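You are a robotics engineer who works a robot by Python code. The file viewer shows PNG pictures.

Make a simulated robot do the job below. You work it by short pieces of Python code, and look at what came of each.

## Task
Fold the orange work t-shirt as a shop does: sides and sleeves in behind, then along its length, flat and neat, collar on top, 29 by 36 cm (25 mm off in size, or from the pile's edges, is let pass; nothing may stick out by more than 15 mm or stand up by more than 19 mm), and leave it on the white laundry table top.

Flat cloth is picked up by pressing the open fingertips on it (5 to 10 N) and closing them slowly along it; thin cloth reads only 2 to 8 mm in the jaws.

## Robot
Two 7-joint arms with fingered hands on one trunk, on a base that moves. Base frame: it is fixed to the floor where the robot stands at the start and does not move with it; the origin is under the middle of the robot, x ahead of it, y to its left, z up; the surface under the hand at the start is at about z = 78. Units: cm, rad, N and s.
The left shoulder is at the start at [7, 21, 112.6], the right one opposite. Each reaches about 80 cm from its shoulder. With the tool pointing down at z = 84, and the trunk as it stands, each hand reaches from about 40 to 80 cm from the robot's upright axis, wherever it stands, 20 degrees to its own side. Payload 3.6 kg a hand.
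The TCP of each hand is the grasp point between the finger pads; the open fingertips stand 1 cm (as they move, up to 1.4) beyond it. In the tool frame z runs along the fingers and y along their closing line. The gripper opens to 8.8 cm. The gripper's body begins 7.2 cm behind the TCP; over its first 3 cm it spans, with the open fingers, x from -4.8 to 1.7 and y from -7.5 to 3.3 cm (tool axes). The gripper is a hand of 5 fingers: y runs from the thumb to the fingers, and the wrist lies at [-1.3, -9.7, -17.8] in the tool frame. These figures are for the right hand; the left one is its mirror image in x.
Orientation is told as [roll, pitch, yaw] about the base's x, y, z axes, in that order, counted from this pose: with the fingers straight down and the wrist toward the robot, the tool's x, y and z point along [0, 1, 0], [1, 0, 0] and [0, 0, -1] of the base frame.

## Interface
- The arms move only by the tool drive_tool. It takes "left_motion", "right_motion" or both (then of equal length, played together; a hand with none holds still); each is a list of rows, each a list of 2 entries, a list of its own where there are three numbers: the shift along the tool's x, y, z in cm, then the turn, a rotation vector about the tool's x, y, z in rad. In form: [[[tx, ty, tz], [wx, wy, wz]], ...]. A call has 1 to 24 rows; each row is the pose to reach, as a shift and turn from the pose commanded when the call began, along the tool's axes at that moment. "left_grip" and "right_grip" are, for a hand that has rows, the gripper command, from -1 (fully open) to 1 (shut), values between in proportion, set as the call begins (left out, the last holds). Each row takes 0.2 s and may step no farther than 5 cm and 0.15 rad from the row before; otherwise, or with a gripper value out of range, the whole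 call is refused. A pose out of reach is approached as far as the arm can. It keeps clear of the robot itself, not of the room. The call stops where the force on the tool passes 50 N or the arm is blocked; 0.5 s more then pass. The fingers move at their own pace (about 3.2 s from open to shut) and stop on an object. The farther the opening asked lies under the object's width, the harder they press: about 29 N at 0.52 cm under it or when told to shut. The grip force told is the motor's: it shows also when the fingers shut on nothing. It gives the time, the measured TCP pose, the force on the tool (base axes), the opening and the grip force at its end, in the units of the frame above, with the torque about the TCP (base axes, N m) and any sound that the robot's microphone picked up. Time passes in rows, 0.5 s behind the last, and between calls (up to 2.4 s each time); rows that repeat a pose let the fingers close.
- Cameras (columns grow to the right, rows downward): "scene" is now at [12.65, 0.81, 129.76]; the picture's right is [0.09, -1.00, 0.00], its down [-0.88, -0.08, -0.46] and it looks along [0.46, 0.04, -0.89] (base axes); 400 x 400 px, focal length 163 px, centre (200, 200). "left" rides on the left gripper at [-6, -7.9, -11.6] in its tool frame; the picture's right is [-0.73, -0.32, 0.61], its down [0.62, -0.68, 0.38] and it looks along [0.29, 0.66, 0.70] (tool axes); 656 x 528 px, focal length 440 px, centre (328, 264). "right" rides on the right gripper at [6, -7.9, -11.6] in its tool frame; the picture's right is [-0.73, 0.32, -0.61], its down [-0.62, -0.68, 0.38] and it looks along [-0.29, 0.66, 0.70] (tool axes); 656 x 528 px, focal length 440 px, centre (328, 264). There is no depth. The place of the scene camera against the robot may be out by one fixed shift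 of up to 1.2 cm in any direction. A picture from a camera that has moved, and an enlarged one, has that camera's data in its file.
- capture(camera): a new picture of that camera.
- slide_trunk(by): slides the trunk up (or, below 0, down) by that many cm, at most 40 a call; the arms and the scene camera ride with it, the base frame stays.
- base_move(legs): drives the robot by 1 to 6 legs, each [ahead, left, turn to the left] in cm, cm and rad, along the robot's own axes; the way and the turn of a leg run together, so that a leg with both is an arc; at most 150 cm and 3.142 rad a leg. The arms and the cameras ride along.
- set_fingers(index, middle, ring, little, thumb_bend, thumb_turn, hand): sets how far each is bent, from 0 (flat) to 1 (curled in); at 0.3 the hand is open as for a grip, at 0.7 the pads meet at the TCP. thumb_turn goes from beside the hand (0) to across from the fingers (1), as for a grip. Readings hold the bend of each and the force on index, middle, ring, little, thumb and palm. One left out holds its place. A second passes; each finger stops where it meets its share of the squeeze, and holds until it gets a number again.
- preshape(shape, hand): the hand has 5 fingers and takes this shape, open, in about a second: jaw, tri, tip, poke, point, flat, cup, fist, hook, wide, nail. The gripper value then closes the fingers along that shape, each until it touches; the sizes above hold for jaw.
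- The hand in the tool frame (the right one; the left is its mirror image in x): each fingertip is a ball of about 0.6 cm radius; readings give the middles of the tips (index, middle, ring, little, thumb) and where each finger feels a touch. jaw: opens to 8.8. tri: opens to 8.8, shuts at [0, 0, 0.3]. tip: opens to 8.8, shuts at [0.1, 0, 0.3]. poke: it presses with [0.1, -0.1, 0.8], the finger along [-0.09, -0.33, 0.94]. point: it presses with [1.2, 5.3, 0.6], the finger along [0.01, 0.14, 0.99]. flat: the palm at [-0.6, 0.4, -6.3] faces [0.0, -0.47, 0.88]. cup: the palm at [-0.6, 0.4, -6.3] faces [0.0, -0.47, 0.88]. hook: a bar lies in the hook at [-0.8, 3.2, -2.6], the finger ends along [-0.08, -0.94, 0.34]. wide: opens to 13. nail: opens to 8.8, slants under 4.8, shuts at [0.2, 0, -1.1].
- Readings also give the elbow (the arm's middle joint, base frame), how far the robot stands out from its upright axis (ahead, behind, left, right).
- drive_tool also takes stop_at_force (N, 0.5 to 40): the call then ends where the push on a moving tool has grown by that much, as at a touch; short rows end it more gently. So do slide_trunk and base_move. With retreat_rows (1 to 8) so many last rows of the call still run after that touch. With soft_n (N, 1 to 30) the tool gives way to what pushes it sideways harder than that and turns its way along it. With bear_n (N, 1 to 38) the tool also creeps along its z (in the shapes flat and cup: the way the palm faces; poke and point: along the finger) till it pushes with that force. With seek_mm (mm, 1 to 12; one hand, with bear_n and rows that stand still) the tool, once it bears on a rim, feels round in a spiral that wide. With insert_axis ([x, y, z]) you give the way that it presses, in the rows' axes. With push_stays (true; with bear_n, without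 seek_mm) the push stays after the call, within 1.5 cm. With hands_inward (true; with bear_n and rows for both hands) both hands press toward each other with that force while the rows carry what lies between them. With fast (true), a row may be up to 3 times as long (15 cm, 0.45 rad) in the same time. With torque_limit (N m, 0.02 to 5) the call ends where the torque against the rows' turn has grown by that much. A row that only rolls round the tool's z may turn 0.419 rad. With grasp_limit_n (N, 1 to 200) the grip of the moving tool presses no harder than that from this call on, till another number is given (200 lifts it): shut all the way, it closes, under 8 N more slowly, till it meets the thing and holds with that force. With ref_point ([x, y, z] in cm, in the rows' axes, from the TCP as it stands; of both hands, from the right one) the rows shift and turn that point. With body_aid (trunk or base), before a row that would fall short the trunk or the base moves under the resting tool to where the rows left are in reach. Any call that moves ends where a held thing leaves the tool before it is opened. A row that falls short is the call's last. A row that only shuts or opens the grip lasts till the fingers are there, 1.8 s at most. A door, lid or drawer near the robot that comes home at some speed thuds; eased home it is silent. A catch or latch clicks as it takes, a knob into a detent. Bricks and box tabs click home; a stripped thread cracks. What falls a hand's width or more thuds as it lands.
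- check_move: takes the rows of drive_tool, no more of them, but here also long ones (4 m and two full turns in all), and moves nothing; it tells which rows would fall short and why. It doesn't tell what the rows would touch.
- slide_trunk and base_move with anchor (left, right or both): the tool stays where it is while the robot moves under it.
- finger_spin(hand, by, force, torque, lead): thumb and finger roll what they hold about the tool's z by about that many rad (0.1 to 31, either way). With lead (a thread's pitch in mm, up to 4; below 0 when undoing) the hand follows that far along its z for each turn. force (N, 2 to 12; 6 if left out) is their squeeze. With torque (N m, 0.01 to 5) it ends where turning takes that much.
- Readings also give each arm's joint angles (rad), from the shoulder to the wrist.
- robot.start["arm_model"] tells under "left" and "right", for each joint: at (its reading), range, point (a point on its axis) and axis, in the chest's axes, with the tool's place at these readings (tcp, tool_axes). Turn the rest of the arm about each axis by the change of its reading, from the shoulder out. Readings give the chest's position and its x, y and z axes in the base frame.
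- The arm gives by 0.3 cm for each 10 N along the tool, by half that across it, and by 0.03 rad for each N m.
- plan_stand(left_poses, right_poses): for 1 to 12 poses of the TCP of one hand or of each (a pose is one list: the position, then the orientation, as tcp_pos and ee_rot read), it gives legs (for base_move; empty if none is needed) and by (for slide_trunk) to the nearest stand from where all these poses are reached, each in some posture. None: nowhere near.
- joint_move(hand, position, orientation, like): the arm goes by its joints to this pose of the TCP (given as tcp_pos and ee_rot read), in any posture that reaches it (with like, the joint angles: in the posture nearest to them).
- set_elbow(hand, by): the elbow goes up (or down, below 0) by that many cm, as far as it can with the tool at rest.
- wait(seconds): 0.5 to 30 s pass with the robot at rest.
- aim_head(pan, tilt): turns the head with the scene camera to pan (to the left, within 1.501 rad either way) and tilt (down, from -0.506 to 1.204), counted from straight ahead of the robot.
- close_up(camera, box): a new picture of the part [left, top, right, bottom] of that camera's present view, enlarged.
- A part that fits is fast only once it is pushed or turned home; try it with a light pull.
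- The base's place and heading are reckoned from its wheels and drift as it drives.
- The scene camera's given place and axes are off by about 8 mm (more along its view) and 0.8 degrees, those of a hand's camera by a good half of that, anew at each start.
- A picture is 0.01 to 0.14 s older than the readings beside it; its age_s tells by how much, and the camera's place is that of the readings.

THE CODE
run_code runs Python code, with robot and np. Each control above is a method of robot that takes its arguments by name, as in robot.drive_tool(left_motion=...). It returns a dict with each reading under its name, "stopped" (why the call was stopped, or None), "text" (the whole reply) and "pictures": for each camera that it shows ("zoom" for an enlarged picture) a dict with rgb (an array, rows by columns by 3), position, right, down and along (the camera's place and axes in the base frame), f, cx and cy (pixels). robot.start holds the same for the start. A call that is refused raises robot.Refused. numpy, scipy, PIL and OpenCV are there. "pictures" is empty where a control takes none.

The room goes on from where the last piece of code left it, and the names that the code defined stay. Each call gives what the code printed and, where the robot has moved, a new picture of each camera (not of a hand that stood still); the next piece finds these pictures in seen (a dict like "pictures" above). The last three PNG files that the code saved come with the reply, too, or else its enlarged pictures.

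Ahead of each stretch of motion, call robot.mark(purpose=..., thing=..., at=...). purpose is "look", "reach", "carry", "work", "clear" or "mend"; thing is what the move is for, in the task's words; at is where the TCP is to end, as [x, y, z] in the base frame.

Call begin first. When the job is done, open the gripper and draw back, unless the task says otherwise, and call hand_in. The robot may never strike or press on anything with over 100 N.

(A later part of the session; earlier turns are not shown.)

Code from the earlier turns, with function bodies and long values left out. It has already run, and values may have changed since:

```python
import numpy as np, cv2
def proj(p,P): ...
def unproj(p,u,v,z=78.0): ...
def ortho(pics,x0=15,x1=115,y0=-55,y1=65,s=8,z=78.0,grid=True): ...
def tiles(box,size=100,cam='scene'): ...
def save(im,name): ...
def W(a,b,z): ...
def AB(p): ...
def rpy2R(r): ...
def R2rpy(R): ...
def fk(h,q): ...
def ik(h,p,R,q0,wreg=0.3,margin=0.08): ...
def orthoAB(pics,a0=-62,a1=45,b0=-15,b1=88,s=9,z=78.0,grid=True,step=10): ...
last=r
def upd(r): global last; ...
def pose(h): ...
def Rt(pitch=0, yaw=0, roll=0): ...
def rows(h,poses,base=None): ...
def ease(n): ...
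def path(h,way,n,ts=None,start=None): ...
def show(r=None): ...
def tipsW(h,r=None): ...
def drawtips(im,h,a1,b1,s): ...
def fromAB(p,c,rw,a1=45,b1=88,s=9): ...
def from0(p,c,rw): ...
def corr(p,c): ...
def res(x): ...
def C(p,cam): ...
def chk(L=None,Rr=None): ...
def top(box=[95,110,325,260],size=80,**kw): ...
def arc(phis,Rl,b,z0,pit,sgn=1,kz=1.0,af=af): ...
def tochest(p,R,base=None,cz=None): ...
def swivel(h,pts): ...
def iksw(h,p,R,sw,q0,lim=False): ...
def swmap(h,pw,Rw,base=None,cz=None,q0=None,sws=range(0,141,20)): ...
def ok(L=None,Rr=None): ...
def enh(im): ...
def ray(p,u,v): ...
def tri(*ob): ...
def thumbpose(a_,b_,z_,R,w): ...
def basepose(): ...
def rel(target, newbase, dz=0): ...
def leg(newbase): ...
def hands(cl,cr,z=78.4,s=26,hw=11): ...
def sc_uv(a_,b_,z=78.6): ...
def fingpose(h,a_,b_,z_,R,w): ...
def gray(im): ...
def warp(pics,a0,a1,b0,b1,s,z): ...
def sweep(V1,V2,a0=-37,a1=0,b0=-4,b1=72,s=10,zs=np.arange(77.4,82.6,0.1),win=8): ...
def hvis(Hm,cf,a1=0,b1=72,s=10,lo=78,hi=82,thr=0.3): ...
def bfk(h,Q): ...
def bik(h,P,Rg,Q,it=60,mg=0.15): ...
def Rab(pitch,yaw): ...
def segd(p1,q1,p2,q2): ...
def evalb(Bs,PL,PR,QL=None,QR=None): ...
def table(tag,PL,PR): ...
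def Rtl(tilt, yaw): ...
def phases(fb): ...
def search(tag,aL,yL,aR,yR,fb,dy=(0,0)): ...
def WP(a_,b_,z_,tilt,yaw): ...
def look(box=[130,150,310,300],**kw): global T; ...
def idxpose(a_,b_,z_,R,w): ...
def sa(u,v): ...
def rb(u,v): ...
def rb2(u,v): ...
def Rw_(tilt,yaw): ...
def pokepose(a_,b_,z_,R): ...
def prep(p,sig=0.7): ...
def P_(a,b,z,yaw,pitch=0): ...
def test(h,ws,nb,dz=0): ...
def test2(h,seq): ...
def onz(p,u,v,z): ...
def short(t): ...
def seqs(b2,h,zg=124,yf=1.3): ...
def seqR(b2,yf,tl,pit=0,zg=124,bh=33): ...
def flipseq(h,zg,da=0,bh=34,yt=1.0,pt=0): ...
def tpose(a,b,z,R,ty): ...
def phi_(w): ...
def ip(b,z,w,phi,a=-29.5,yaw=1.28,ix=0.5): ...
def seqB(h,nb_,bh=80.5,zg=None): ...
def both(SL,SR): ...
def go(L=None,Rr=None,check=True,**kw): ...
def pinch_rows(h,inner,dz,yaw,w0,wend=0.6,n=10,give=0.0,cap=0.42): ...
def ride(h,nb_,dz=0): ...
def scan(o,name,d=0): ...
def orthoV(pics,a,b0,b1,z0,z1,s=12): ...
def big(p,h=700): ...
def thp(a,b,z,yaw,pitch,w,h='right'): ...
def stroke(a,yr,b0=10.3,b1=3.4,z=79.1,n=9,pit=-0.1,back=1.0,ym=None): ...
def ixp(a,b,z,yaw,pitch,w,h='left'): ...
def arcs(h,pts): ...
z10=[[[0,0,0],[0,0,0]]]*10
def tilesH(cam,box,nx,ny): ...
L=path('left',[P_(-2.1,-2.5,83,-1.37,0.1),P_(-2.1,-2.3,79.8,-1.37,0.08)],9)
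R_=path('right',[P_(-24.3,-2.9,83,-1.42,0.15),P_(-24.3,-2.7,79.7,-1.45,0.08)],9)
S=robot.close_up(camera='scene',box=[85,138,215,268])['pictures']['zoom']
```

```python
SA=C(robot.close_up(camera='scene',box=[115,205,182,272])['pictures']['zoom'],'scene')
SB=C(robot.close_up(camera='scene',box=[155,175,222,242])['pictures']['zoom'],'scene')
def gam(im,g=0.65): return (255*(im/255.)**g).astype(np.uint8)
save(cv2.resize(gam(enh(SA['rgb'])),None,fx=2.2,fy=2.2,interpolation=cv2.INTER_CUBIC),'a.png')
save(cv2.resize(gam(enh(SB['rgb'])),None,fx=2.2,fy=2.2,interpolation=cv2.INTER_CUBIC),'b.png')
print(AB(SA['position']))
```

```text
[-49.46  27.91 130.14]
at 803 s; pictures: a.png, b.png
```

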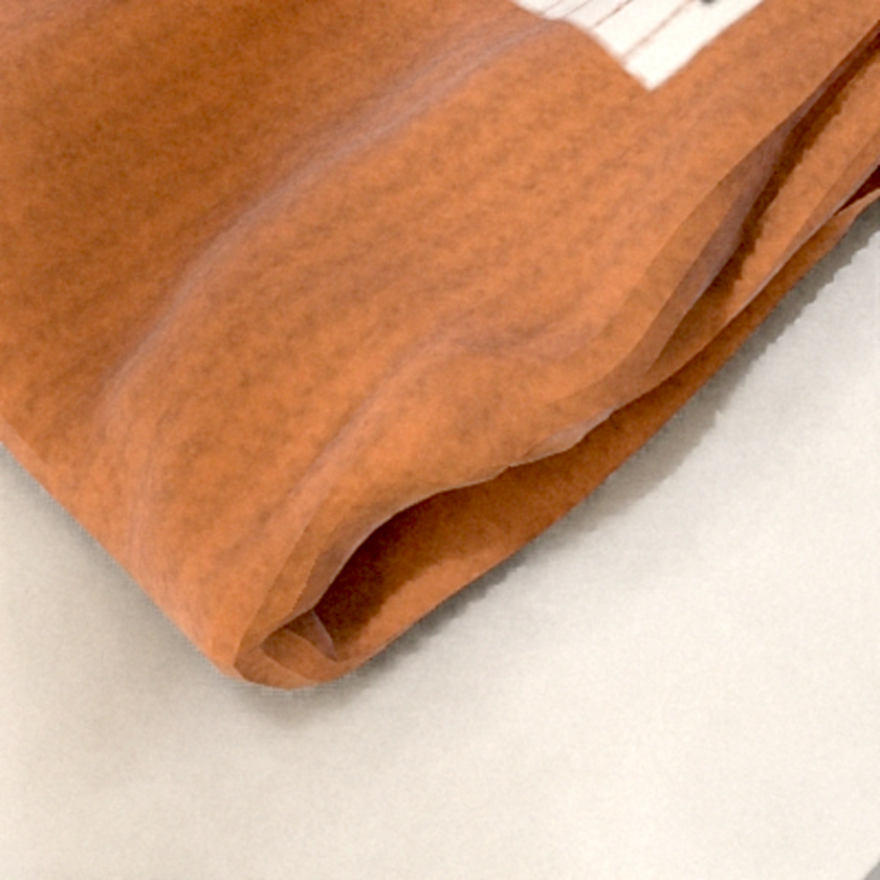

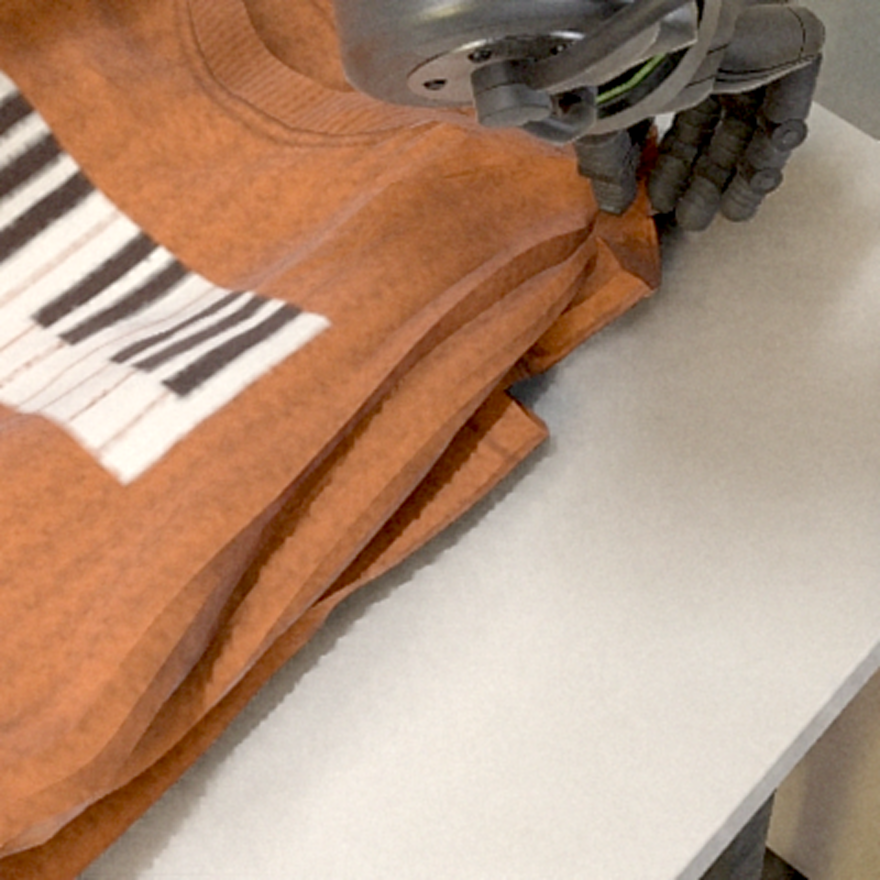

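```python
robot.mark(purpose='mend',thing='orange t-shirt, near shoulder corner',at=[float(x) for x in W(-26,-0.3,84)])
R_=path('right',[P_(-24.4,-4.0,79.7,-1.45,0.08)],6)
r=go(None,R_,right_grip=1-3.2/4.4)
R_=path('right',[P_(-24.6,-4.0,82.5,-1.45,0.1),P_(-26,-0.3,85,-1.45,0.25)],7)
r=go(None,R_); show()
look(box=[75,145,220,280],a0=-36,a1=8,b0=-10,b1=40,s=16,z=80.3)
S=robot.close_up(camera='scene',box=[110,165,220,275])['pictures']['zoom']
save(cv2.resize(gam(enh(S['rgb']),0.8),None,fx=2.2,fy=2.2,interpolation=cv2.INTER_CUBIC),'a.png')
hands((-5,0),(-23,1),z=79.0)
```

```text
['every row is in reach']
['every row is in reach']
t 806.2 stopped: None base [-58.8   38.66] -0.803 chest z 112.72
left ab [-2.16 -2.32 79.8 ] rpy [-0.    0.08 -1.37] F [ 0.08  0.12 -0.2 ] w 0.0 g 12.0 ff [0.0, 0.0, 0.0, 0.1, 0.1, 0.0] elbow [-13.19  31.76 108.5 ]
   q [1.464, 0.314, -1.951, 0.819, 1.868, -0.635, -0.138] tips [[-0.57, 0.21, 0.35], [0.99, 0.3, 0.42], [2.36, -0.1, 0.02], [3.48, 0.0, -1.0], [0.24, -1.0, 0.28]]
right ab [-26.03  -0.31  85.  ] rpy [ 0.    0.25 -1.45] F [-1.23  1.32  0.8 ] w 3.19 g 0.1 ff [0.0, 0.1, 0.1, 0.1, 0.0, 0.1] elbow [-51.52  -5.33 119.3 ]
   q [1.841, 0.223, -2.164, 1.695, -1.731, 1.211, -0.988] tips [[0.54, 2.18, 0.41], [-0.99, 2.15, 0.3], [-2.31, 2.25, 0.04], [-3.47, 2.44, -0.95], [0.04, -2.33, 0.22]]
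["right joints allow a turn about the tool's z of: [0.873, -1.222]", 'stops so far: 1']
at 806 s; pictures: scene, right, o.png, a.png, h.png
```

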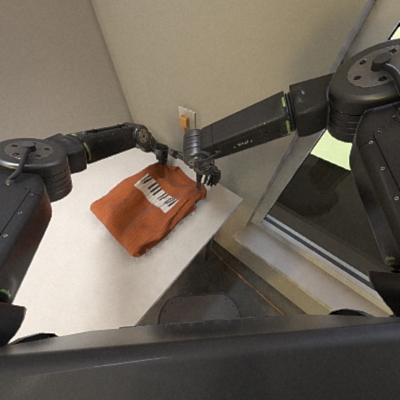

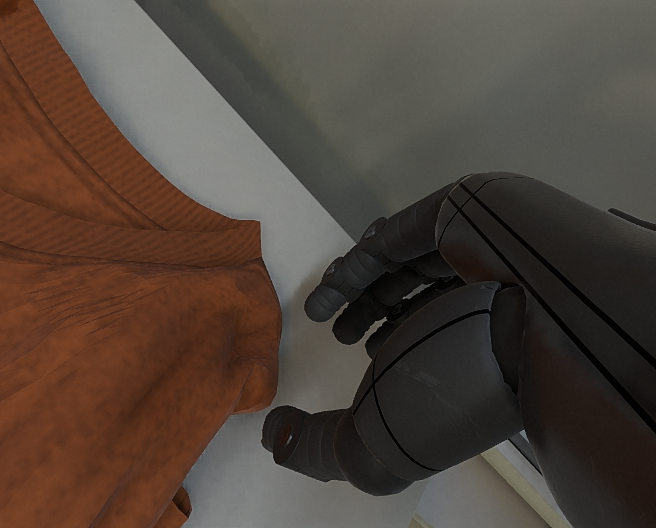

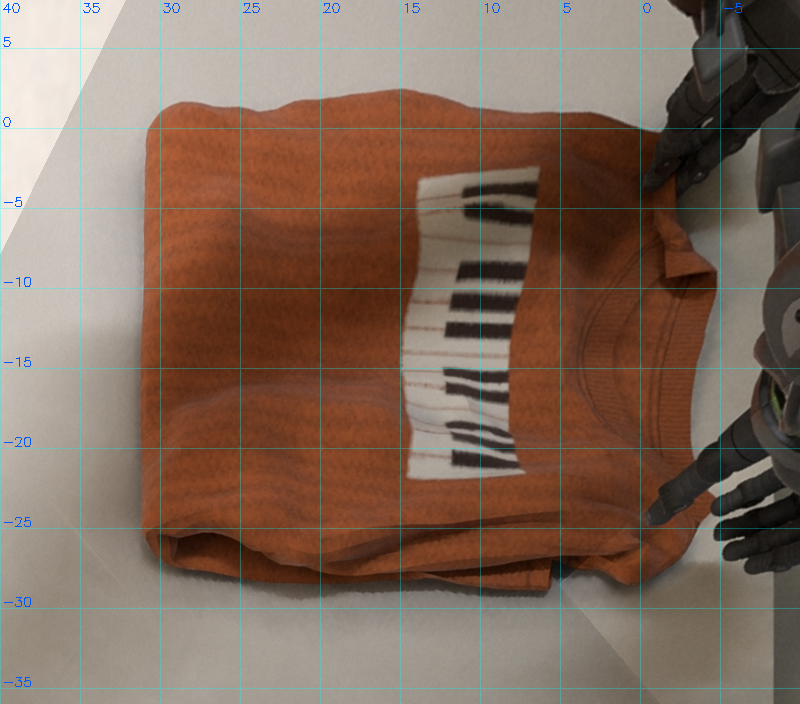

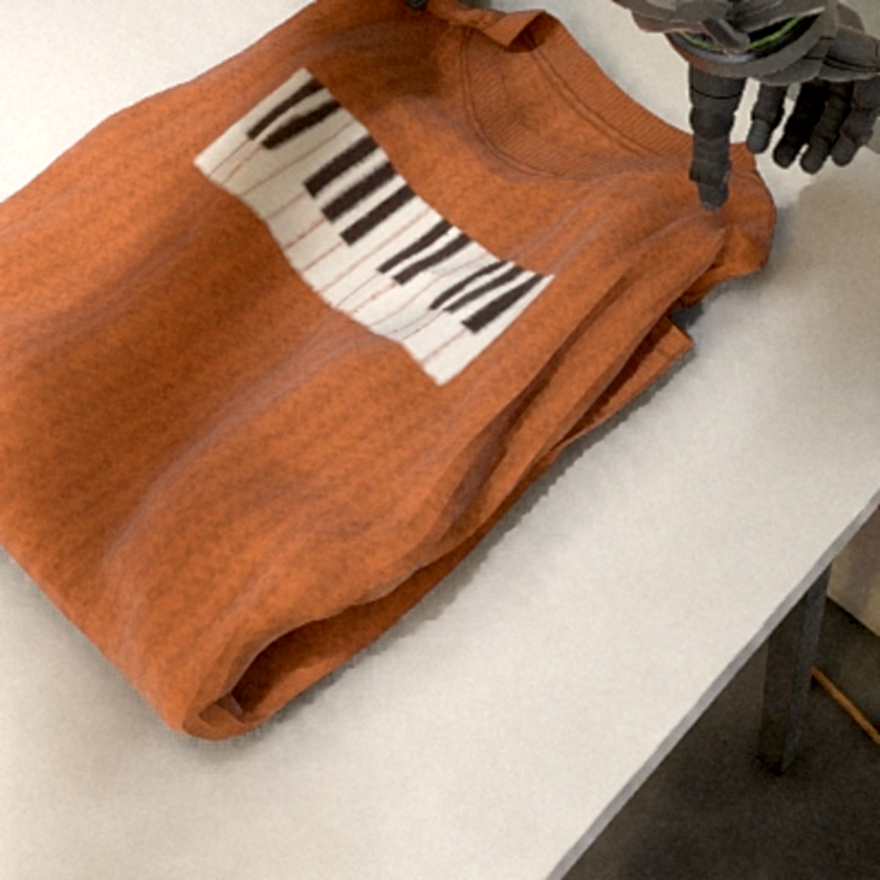

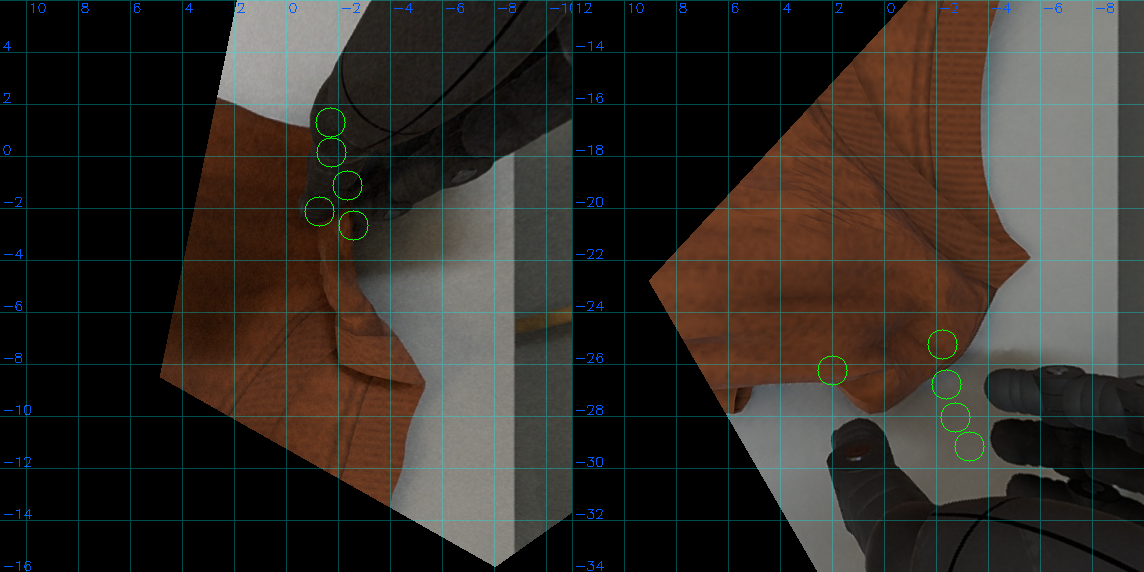

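```python
robot.mark(purpose='mend',thing='orange t-shirt, near shoulder corner',at=[float(x) for x in W(-26.3,2.2,82.5)])
R_=path('right',[P_(-26.3,1.6,84.5,-0.9,0.08),P_(-26.3,2.2,82.5,-0.5,-0.08)],10)
r=go(None,R_); show()
hands((-5,0),(-24,2),z=79.2)
```

```text
['every row is in reach']
t 808.8 stopped: None base [-58.8   38.66] -0.803 chest z 112.61
left ab [-2.15 -2.33 79.79] rpy [-0.    0.08 -1.37] F [ 0.41 -0.03 -0.9 ] w 0.0 g 11.6 ff [0.0, 0.0, 0.0, 0.0, 0.0, 0.1] elbow [-13.19  31.76 108.4 ]
   q [1.466, 0.314, -1.951, 0.82, 1.866, -0.635, -0.136] tips [[-0.57, 0.21, 0.35], [0.99, 0.3, 0.42], [2.36, -0.1, 0.02], [3.48, 0.0, -1.0], [0.24, -1.0, 0.28]]
right ab [-26.3    2.24  82.47] rpy [ 0.   -0.07 -0.5 ] F [-0.59  1.12  0.2 ] w 3.19 g 0.1 ff [0.1, 0.1, 0.0, 0.0, 0.0, 0.1] elbow [-55.4   -8.21 116.6 ]
   q [1.77, 0.379, -2.241, 2.014, -2.553, 0.955, -1.304] tips [[0.54, 2.18, 0.41], [-0.99, 2.15, 0.3], [-2.31, 2.25, 0.04], [-3.47, 2.44, -0.95], [0.04, -2.33, 0.22]]
["right joints allow a turn about the tool's z of: [2.269, -1.047]", 'stops so far: 1']
at 809 s; pictures: scene, right, h.png
```

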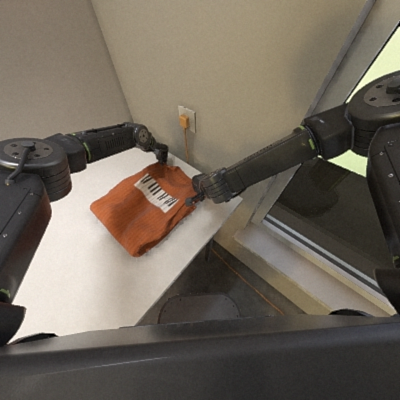

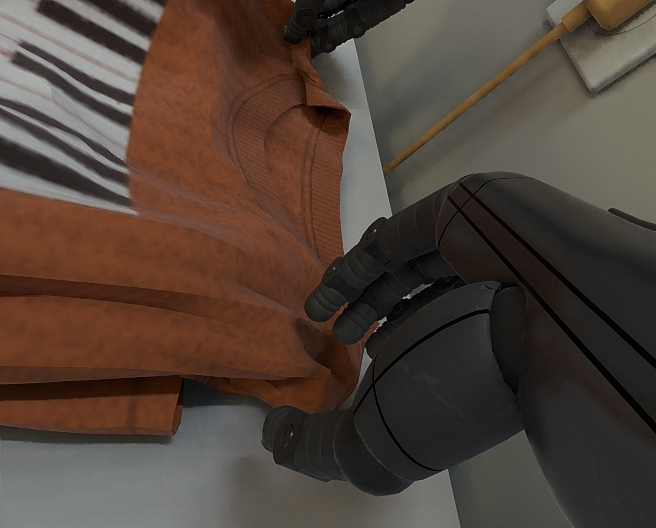

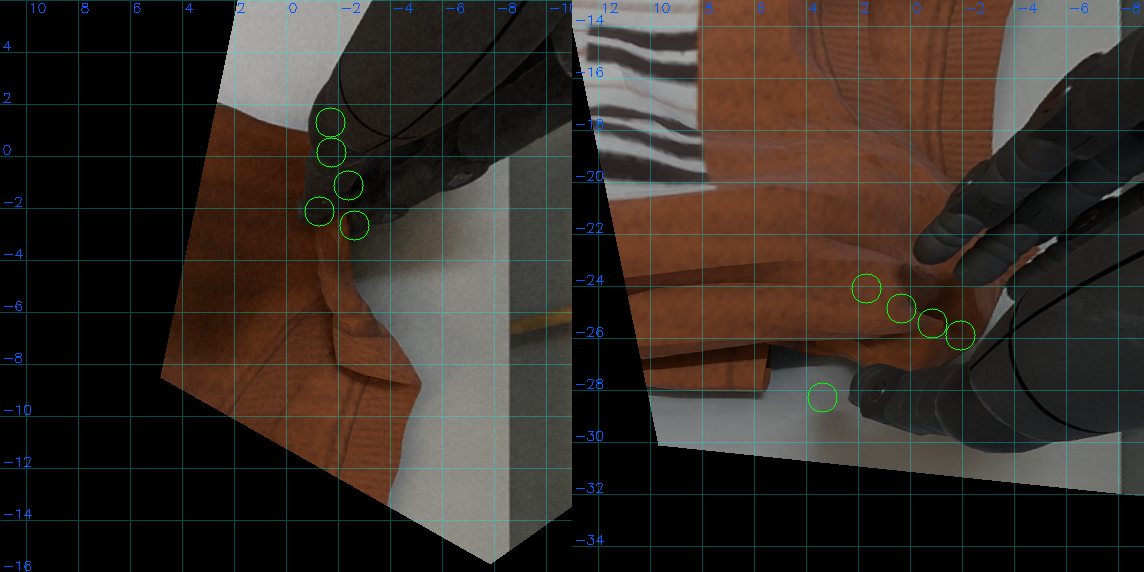

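```python
robot.mark(purpose='mend',thing='orange t-shirt, near shoulder corner',at=[float(x) for x in W(-26.2,2.1,79.3)])
R_=path('right',[P_(-26.2,2.1,79.55,-0.5,-0.1)],5)
r=go(None,R_); print(last['right_wrist_force'])
r=upd(robot.drive_tool(right_motion=[[[0,0,0],[0,0,0]]]*6,bear_n=5)); print(last['right_wrist_force'],AB(pose('right')[0]))
r=upd(robot.drive_tool(right_motion=z10,bear_n=5,right_grip=1,grasp_limit_n=12)); show()
R_=path('right',[P_(-26.4,2.1,84,-0.6,0.0)],5)
r=go(None,R_); show()
S=robot.close_up(camera='scene',box=[110,165,220,275])['pictures']['zoom']
save(cv2.resize(gam(enh(S['rgb']),0.8),None,fx=2.2,fy=2.2,interpolation=cv2.INTER_CUBIC),'a.png')
```

```text
['every row is in reach']
[0.4, 0.3, 0.8]
[-0.7, 0.9, 4.0] [-26.21   2.03  79.22]
t 815.6 stopped: None base [-58.8   38.66] -0.803 chest z 112.67
left ab [-2.16 -2.37 79.8 ] rpy [-0.    0.08 -1.37] F [ 0.21  0.54 -0.9 ] w 0.0 g 12.0 ff [0.0, 0.0, 0.0, 0.0, 0.1, 0.0] elbow [-13.26  31.55 108.5 ]
   q [1.47, 0.307, -1.969, 0.81, 1.892, -0.63, -0.148] tips [[-0.57, 0.21, 0.35], [0.99, 0.3, 0.42], [2.36, -0.1, 0.02], [3.48, 0.0, -1.0], [0.24, -1.0, 0.28]]
right ab [-26.16   2.    79.19] rpy [-0.  -0.1 -0.5] F [-0.9   0.56  4.5 ] w 0.0 g 11.8 ff [0.1, 0.0, 0.0, 0.0, 1.5, 0.1] elbow [-55.83  -8.69 112.4 ]
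   q [1.62, 0.401, -2.197, 1.96, -2.69, 0.993, -1.319] tips [[0.98, 0.13, 0.33], [-0.99, 0.35, 0.45], [-2.32, -0.17, 0.03], [-3.52, -0.1, -1.04], [0.09, -1.1, 0.32]]
["right joints allow a turn about the tool's z of: [2.618, -1.222]", 'stops so far: 1']
['every row is in reach']
t 817.1 stopped: None base [-58.8   38.66] -0.803 chest z 112.67
left ab [-2.13 -2.37 79.78] rpy [-0.    0.08 -1.37] F [ 0.    0.61 -0.7 ] w 0.0 g 11.8 ff [0.0, 0.0, 0.1, 0.0, 0.0, 0.0] elbow [-13.27  31.65 108.6 ]
   q [1.471, 0.309, -1.97, 0.812, 1.89, -0.63, -0.147] tips [[-0.57, 0.21, 0.35], [0.99, 0.3, 0.42], [2.36, -0.1, 0.02], [3.48, 0.0, -1.0], [0.24, -1.0, 0.28]]
right ab [-26.38   2.17  83.83] rpy [ 0.   0.  -0.6] F [0.02 0.51 0.1 ] w 0.0 g 12.3 ff [0.0, 0.0, 0.0, 0.1, 0.1, 0.0] elbow [-55.76  -8.47 116.3 ]
   q [1.749, 0.396, -2.138, 1.991, -2.375, 1.035, -1.389] tips [[0.98, 0.13, 0.33], [-0.99, 0.35, 0.45], [-2.32, -0.17, 0.03], [-3.52, -0.1, -1.04], [0.09, -1.1, 0.32]]
["right joints allow a turn about the tool's z of: [1.92, -0.873]", 'stops so far: 1']
at 817 s; pictures: scene, right, a.png
```

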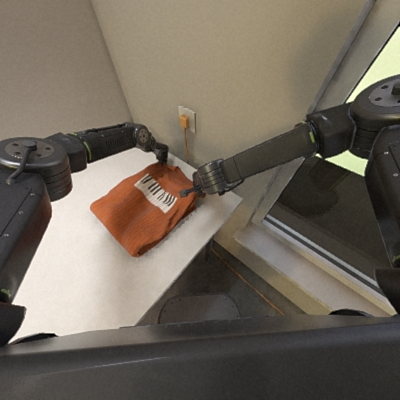

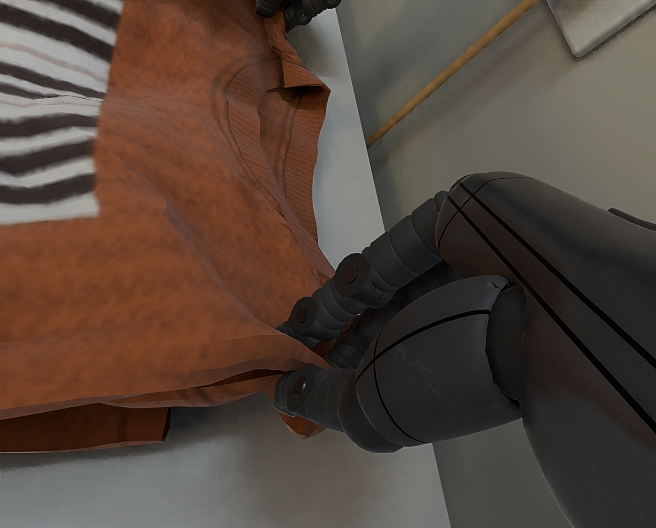

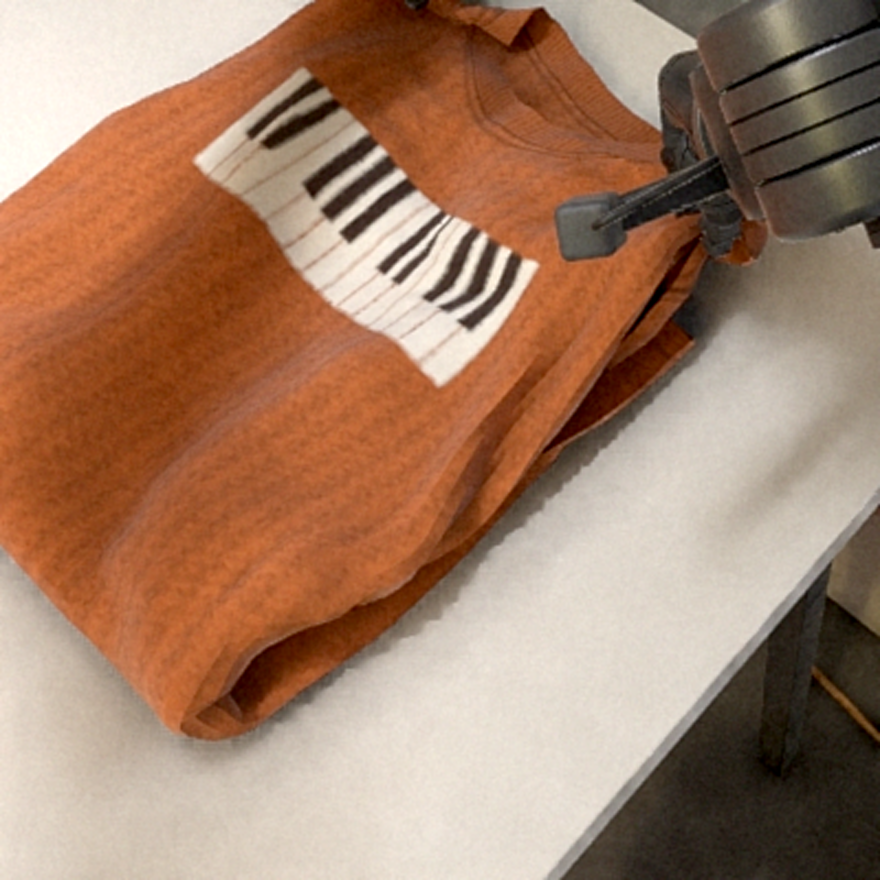

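```python
robot.mark(purpose='mend',thing='orange t-shirt, near side fold',at=[float(x) for x in W(-27.2,1.8,90)])
L=path('left',[P_(-2.1,-2.2,83.5,-1.37,0.1),P_(-2.1,-1.4,87.5,-1.37,0.12)],10)
R_=path('right',[P_(-26.9,2.0,87,-0.65,0.05),P_(-27.2,1.8,90,-0.7,0.1)],10)
r=go(L,R_); show()
look(box=[75,145,220,280],a0=-36,a1=8,b0=-10,b1=40,s=16,z=80.3)
S=robot.close_up(camera='scene',box=[110,165,220,275])['pictures']['zoom']
save(cv2.resize(gam(enh(S['rgb']),0.8),None,fx=2.2,fy=2.2,interpolation=cv2.INTER_CUBIC),'a.png')
```

```text
['every row is in reach']
t 819.5 stopped: None base [-58.8   38.66] -0.803 chest z 112.76
left ab [-2.14 -1.33 87.52] rpy [ 0.    0.12 -1.37] F [-0.46  0.33 -1.1 ] w 0.0 g 12.4 ff [0.0, 0.0, 0.0, 0.0, 0.0, 0.1] elbow [-11.92  33.29 113.79]
   q [1.646, 0.379, -1.991, 0.97, 1.878, -0.764, -0.044] tips [[-0.57, 0.21, 0.35], [0.99, 0.3, 0.42], [2.36, -0.1, 0.02], [3.48, 0.0, -1.0], [0.24, -1.0, 0.28]]
right ab [-27.2    1.84  89.97] rpy [ 0.   0.1 -0.7] F [-0.39  1.15 -0.4 ] w 0.0 g 12.0 ff [0.0, 0.0, 0.1, 0.0, 0.0, 0.1] elbow [-56.95  -8.06 120.8 ]
   q [1.899, 0.421, -2.066, 2.0, -2.044, 1.091, -1.494] tips [[0.98, 0.13, 0.33], [-0.99, 0.35, 0.45], [-2.32, -0.17, 0.03], [-3.52, -0.1, -1.04], [0.09, -1.1, 0.32]]
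["left joints allow a turn about the tool's z of: [0.524, -1.571]", "right joints allow a turn about the tool's z of: [1.571, -0.873]", 'stops so far: 1']
at 820 s; pictures: scene, right, left, o.png, a.png
```

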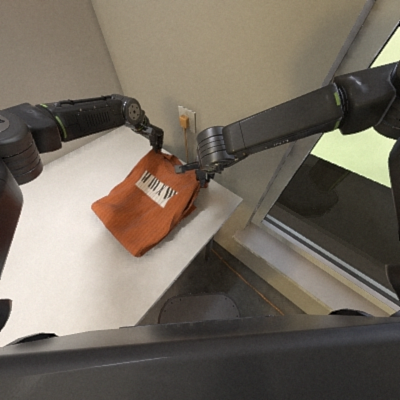

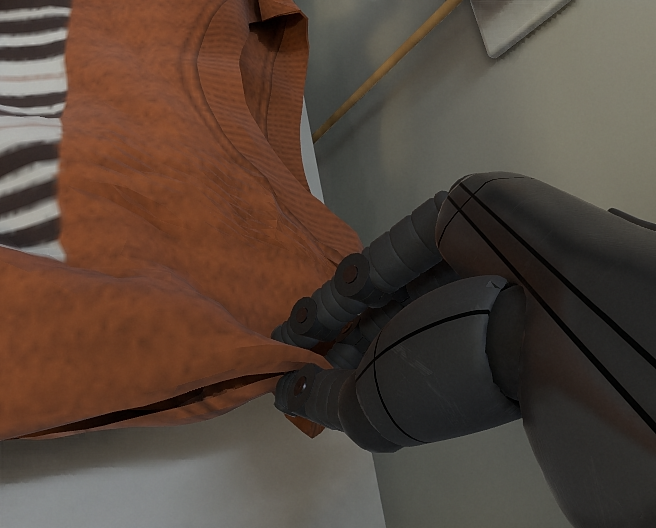

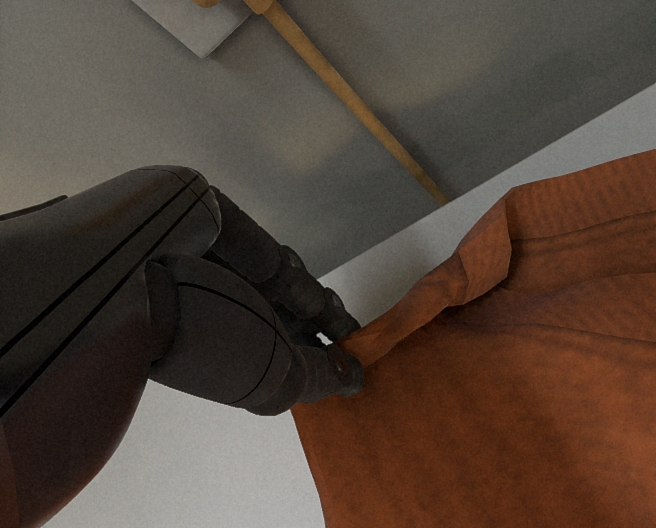

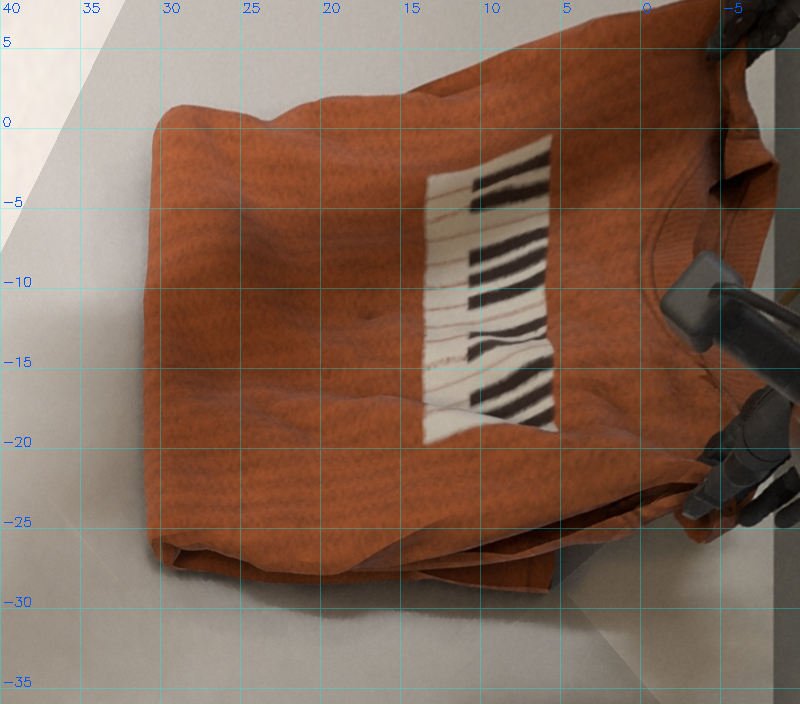

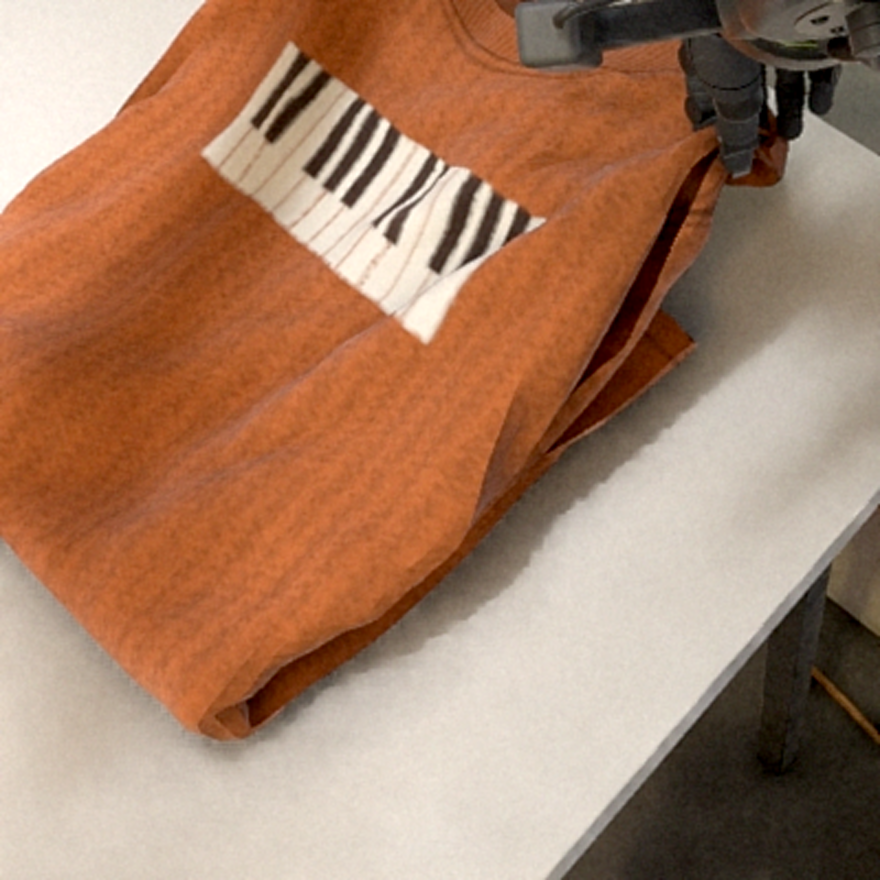

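```python
robot.mark(purpose='work',thing='orange t-shirt, lay the shoulders down',at=[float(x) for x in W(-26.8,0.6,79.7)])
L=path('left',[P_(-1.9,-2.5,83.5,-1.37,0.1),P_(-1.9,-2.7,79.8,-1.37,0.08)],11)
R_=path('right',[P_(-27.0,0.5,84.5,-0.62,0.0),P_(-26.8,0.6,79.8,-0.55,-0.08)],11)
r=go(L,R_); show()
look(box=[75,145,220,280],a0=-36,a1=8,b0=-10,b1=40,s=16,z=80.3)
S=robot.close_up(camera='scene',box=[85,138,215,268])['pictures']['zoom']
save(cv2.resize(gam(enh(S['rgb']),0.8),None,fx=2.2,fy=2.2,interpolation=cv2.INTER_CUBIC),'a.png')
```

```text
['every row is in reach']
t 822.7 stopped: None base [-58.8   38.66] -0.803 chest z 112.77
left ab [-1.85 -2.73 79.78] rpy [ 0.    0.08 -1.37] F [-0.03  0.81 -0.4 ] w 0.0 g 12.3 ff [0.0, 0.0, 0.1, 0.0, 0.1, 0.0] elbow [-13.7   31.17 108.  ]
   q [1.445, 0.288, -1.916, 0.759, 1.866, -0.66, -0.173] tips [[-0.57, 0.21, 0.35], [0.99, 0.3, 0.42], [2.36, -0.1, 0.02], [3.48, 0.0, -1.0], [0.24, -1.0, 0.28]]
right ab [-26.88   0.53  79.84] rpy [-0.01 -0.08 -0.56] F [0.   0.61 1.1 ] w 0.0 g 12.0 ff [0.0, 0.1, 0.0, 0.1, 0.1, 0.0] elbow [-56.77  -9.15 113.  ]
   q [1.635, 0.435, -2.183, 1.963, -2.623, 1.005, -1.342] tips [[0.98, 0.13, 0.33], [-0.99, 0.35, 0.45], [-2.32, -0.17, 0.03], [-3.52, -0.1, -1.04], [0.09, -1.1, 0.32]]
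["left joints allow a turn about the tool's z of: [0.175, -1.396]", "right joints allow a turn about the tool's z of: [2.269, -1.047]", 'stops so far: 1']
at 823 s; pictures: scene, right, left, o.png, a.png
```

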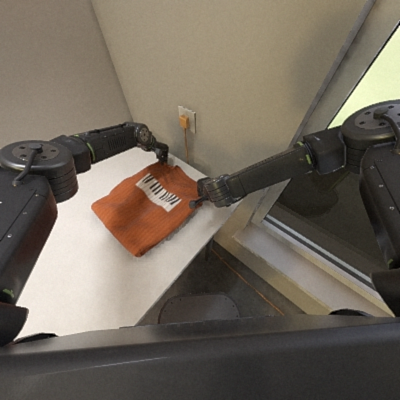

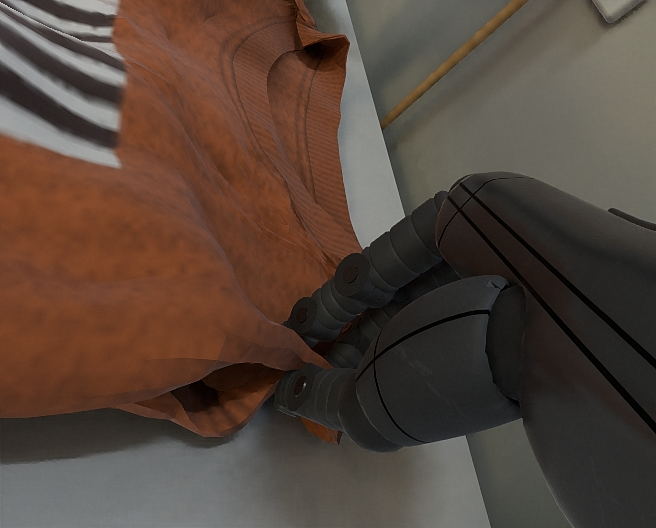

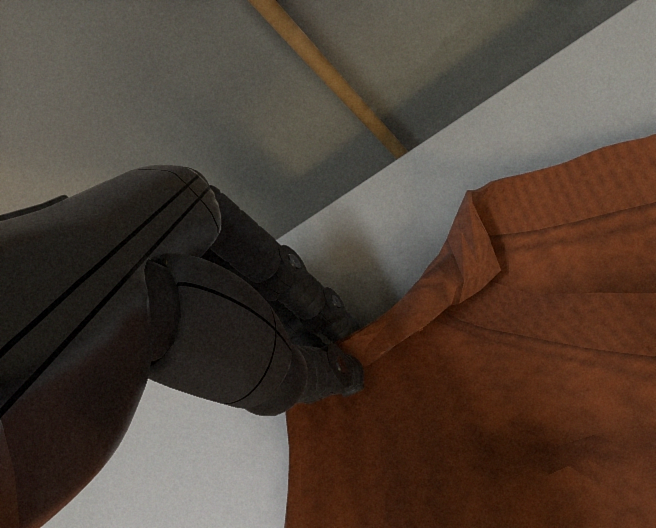

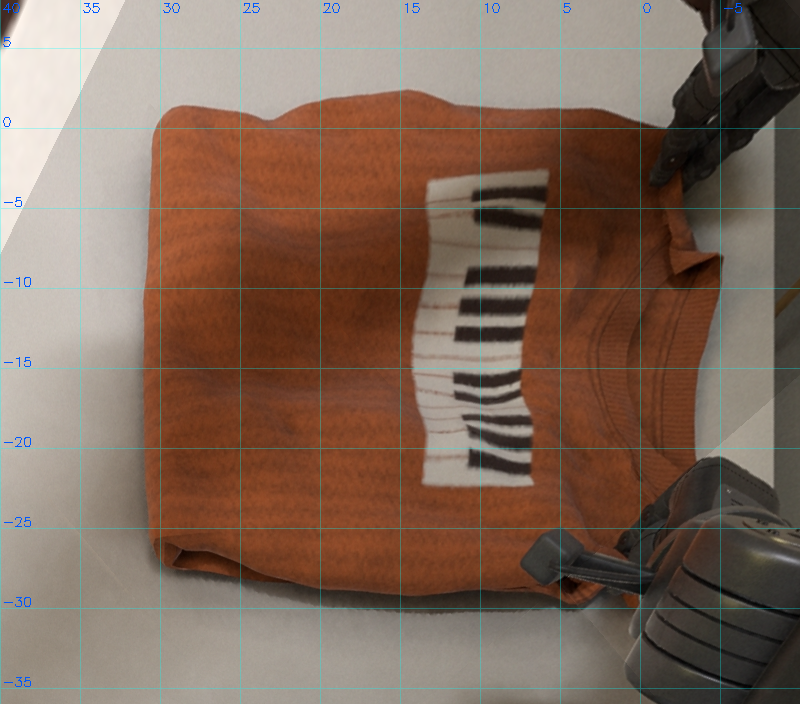

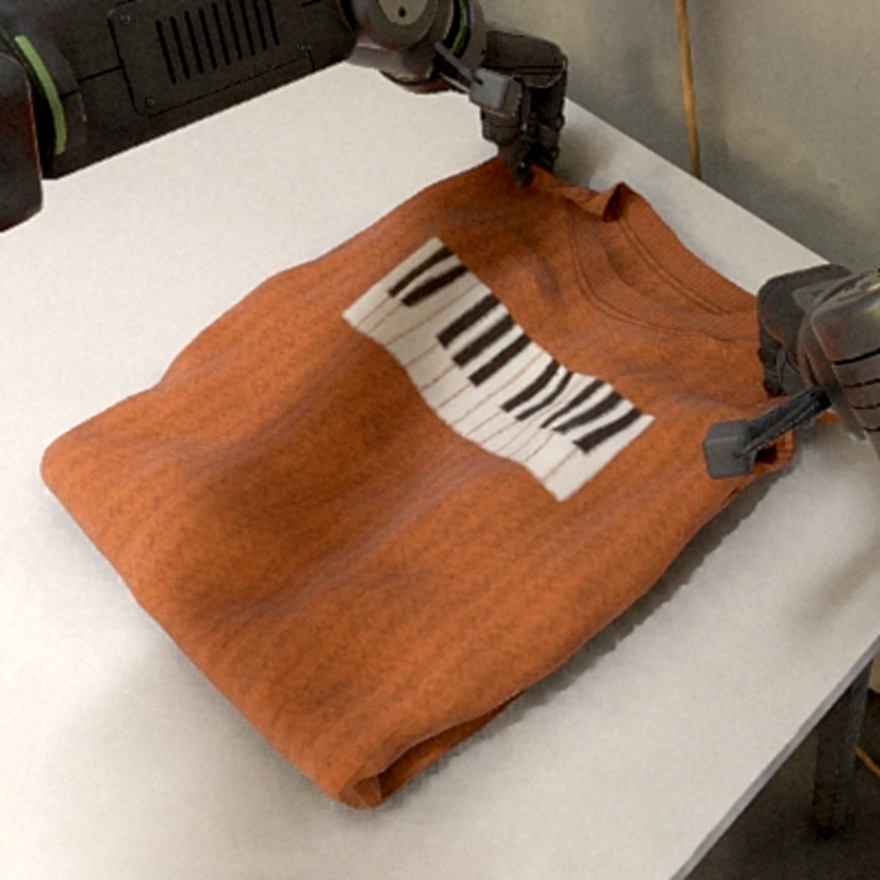

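```python
robot.mark(purpose='work',thing='orange t-shirt, near side fold',at=[float(x) for x in W(-25.7,0.6,79.7)])
L=path('left',[P_(-1.9,-2.4,83,-1.37,0.1),P_(-1.9,-1.9,85,-1.37,0.1),P_(-1.9,-2.5,83,-1.37,0.1),P_(-1.9,-2.7,79.8,-1.37,0.08)],20,ts=[0,0.25,0.5,0.75,1])
R_=path('right',[P_(-26.2,1.0,85,-0.6,0.0),P_(-24.4,2.3,89.3,-0.65,0.08),P_(-24.7,0.7,84.8,-0.6,0.0),P_(-25.7,0.6,79.8,-0.55,-0.08)],20,ts=[0,0.25,0.5,0.75,1])
r=go(L,R_); show()
look(box=[75,145,220,280],a0=-36,a1=8,b0=-10,b1=40,s=16,z=80.3)
S=robot.close_up(camera='scene',box=[85,138,215,268])['pictures']['zoom']
save(cv2.resize(gam(enh(S['rgb']),0.8),None,fx=2.2,fy=2.2,interpolation=cv2.INTER_CUBIC),'a.png')
```

```text
['every row is in reach']
t 827.6 stopped: None base [-58.8   38.66] -0.803 chest z 112.79
left ab [-1.99 -2.74 79.79] rpy [ 0.    0.08 -1.37] F [ 0.36  0.26 -0.1 ] w 0.0 g 12.2 ff [0.0, 0.0, 0.0, 0.1, 0.0, 0.0] elbow [-13.52  31.3  108.1 ]
   q [1.445, 0.295, -1.918, 0.775, 1.854, -0.653, -0.159] tips [[-0.57, 0.21, 0.35], [0.99, 0.3, 0.42], [2.36, -0.1, 0.02], [3.48, 0.0, -1.0], [0.24, -1.0, 0.28]]
right ab [-25.71   0.56  79.8 ] rpy [ 0.   -0.08 -0.55] F [-0.02  0.71  1.4 ] w 0.0 g 11.8 ff [0.0, 0.0, 0.0, 0.0, 0.0, 0.1] elbow [-55.91  -8.8  113.  ]
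   q [1.635, 0.407, -2.185, 1.923, -2.615, 0.979, -1.344] tips [[0.98, 0.13, 0.33], [-0.99, 0.35, 0.45], [-2.32, -0.17, 0.03], [-3.52, -0.1, -1.04], [0.09, -1.1, 0.32]]
["left joints allow a turn about the tool's z of: [0.175, -1.396]", "right joints allow a turn about the tool's z of: [2.094, -1.047]", 'stops so far: 1']
at 828 s; pictures: scene, right, o.png, a.png
```

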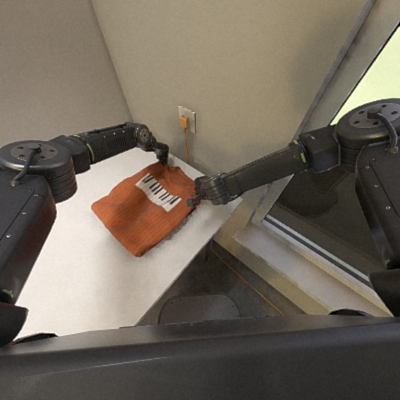

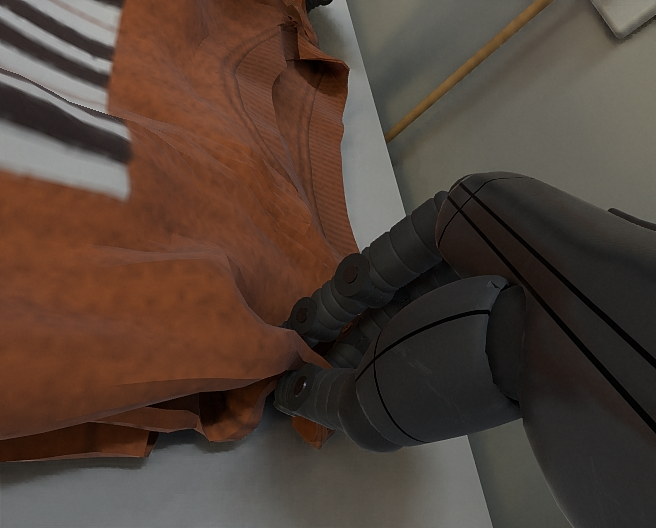

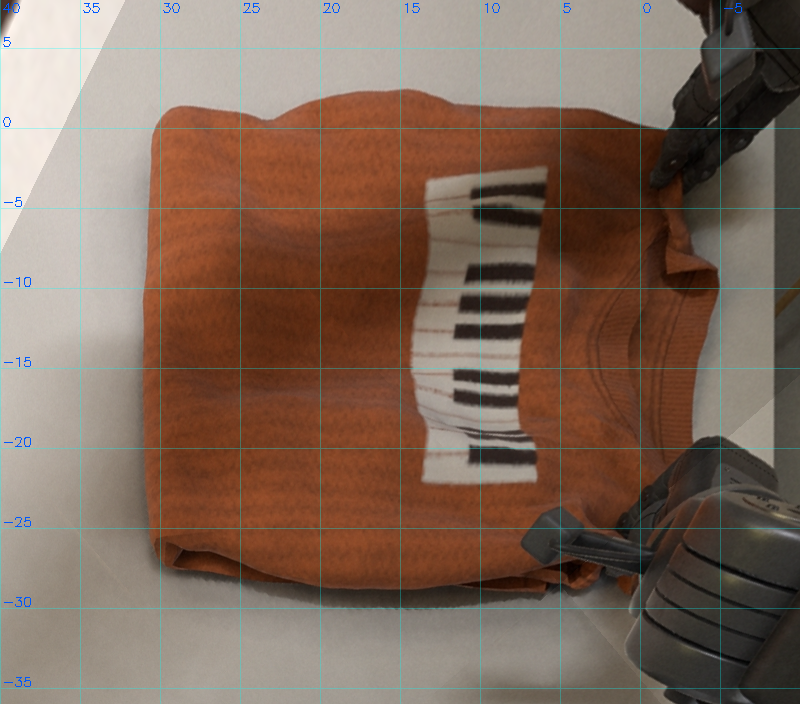

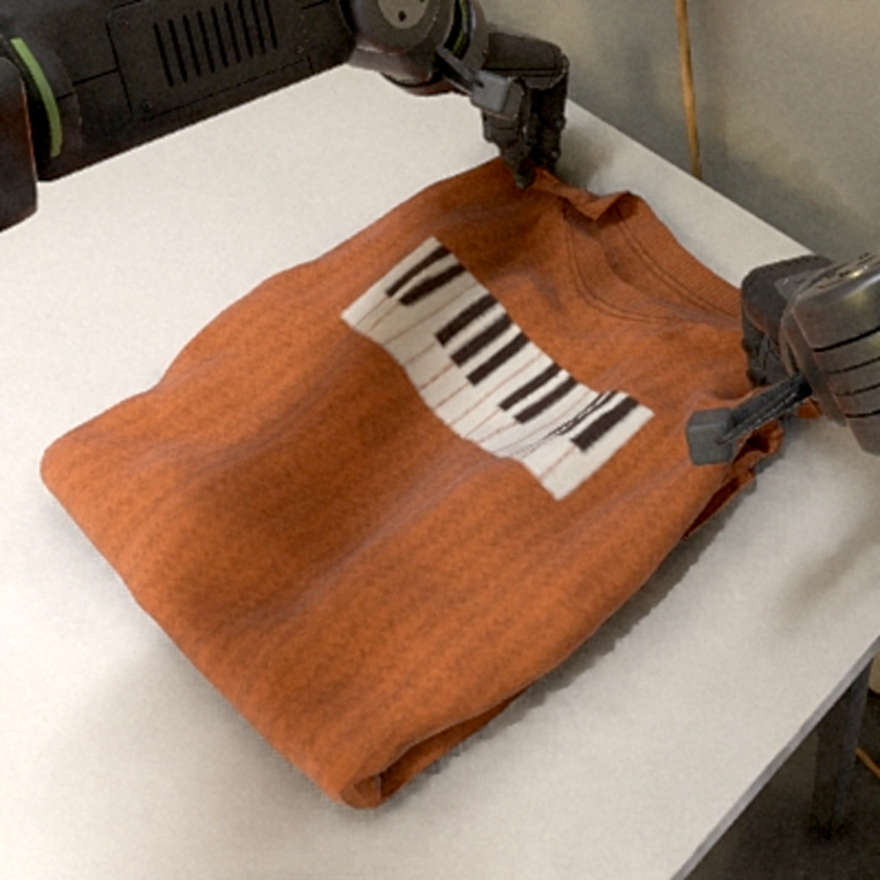

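```python
robot.mark(purpose='clear',thing='orange t-shirt',at=[float(x) for x in W(-30,10,97)])
L=path('left',[P_(-1.7,-4.2,79.75,-1.37,0.06)],6)
R_=path('right',[P_(-24.7,0.0,80.2,-0.55,-0.1)],6)
r=go(L,R_,left_grip=1-3.0/4.4,right_grip=1-2.6/4.4)
L=path('left',[P_(-1.7,-4.0,84,-1.37,0.05),P_(-1,3,92,-1.33,0.2),P_(0,13,98,-1.3,0.55)],15)
R_=path('right',[P_(-25.0,0.1,84.5,-0.6,-0.05),P_(-27,5,92,-0.95,0.25),P_(-29.5,11,97,-1.15,0.55)],15)
r=go(L,R_); show()
pl=C(robot.capture(camera='left')['pictures']['left'],'left'); pr=C(robot.capture(camera='right')['pictures']['right'],'right')
look(box=[75,145,220,280],a0=-36,a1=8,b0=-10,b1=40,s=16,z=80.3)
S=robot.close_up(camera='scene',box=[85,138,215,268])['pictures']['zoom']
save(cv2.resize(gam(enh(S['rgb']),0.8),None,fx=2.2,fy=2.2,interpolation=cv2.INTER_CUBIC),'a.png')
save(np.hstack([orthoAB([p],-34,6,-10,34,s=16,step=4,z=80.0) for p in (pl,pr)]),'h.png')
```

```text
['every row is in reach']
['every row is in reach']
t 832.8 stopped: None base [-58.8   38.66] -0.803 chest z 112.63
left ab [ 0.11 13.02 98.03] rpy [-0.    0.55 -1.31] F [ 0.02 -0.71 -1.4 ] w 2.95 g 0.1 ff [0.0, 0.0, 0.1, 0.1, 0.0, 0.0] elbow [-10.49  39.31 120.8 ]
   q [1.923, 0.56, -2.059, 1.103, 1.977, -1.353, -0.058] tips [[-0.51, 2.14, 0.44], [0.9, 2.15, 0.34], [2.28, 2.18, -0.01], [3.62, 2.3, -0.99], [0.02, -2.23, 0.24]]
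right ab [-29.44  11.02  97.06] rpy [-0.01  0.55 -1.15] F [-2.47  2.02  0.5 ] w 2.67 g 0.0 ff [0.0, 0.1, 0.0, 0.0, 0.2, 0.1] elbow [-54.43  -3.69 127.3 ]
   q [2.114, 0.26, -2.002, 1.88, -1.225, 1.208, -1.342] tips [[0.56, 1.87, 0.31], [-0.89, 1.93, 0.25], [-2.27, 1.91, 0.04], [-3.59, 2.1, -1.04], [0.03, -2.02, 0.2]]
["left joints allow a turn about the tool's z of: [0.349, -1.047]", "right joints allow a turn about the tool's z of: [0.873, -1.396]", 'stops so far: 1']
at 833 s; pictures: scene, right, left, o.png, a.png, h.png
```

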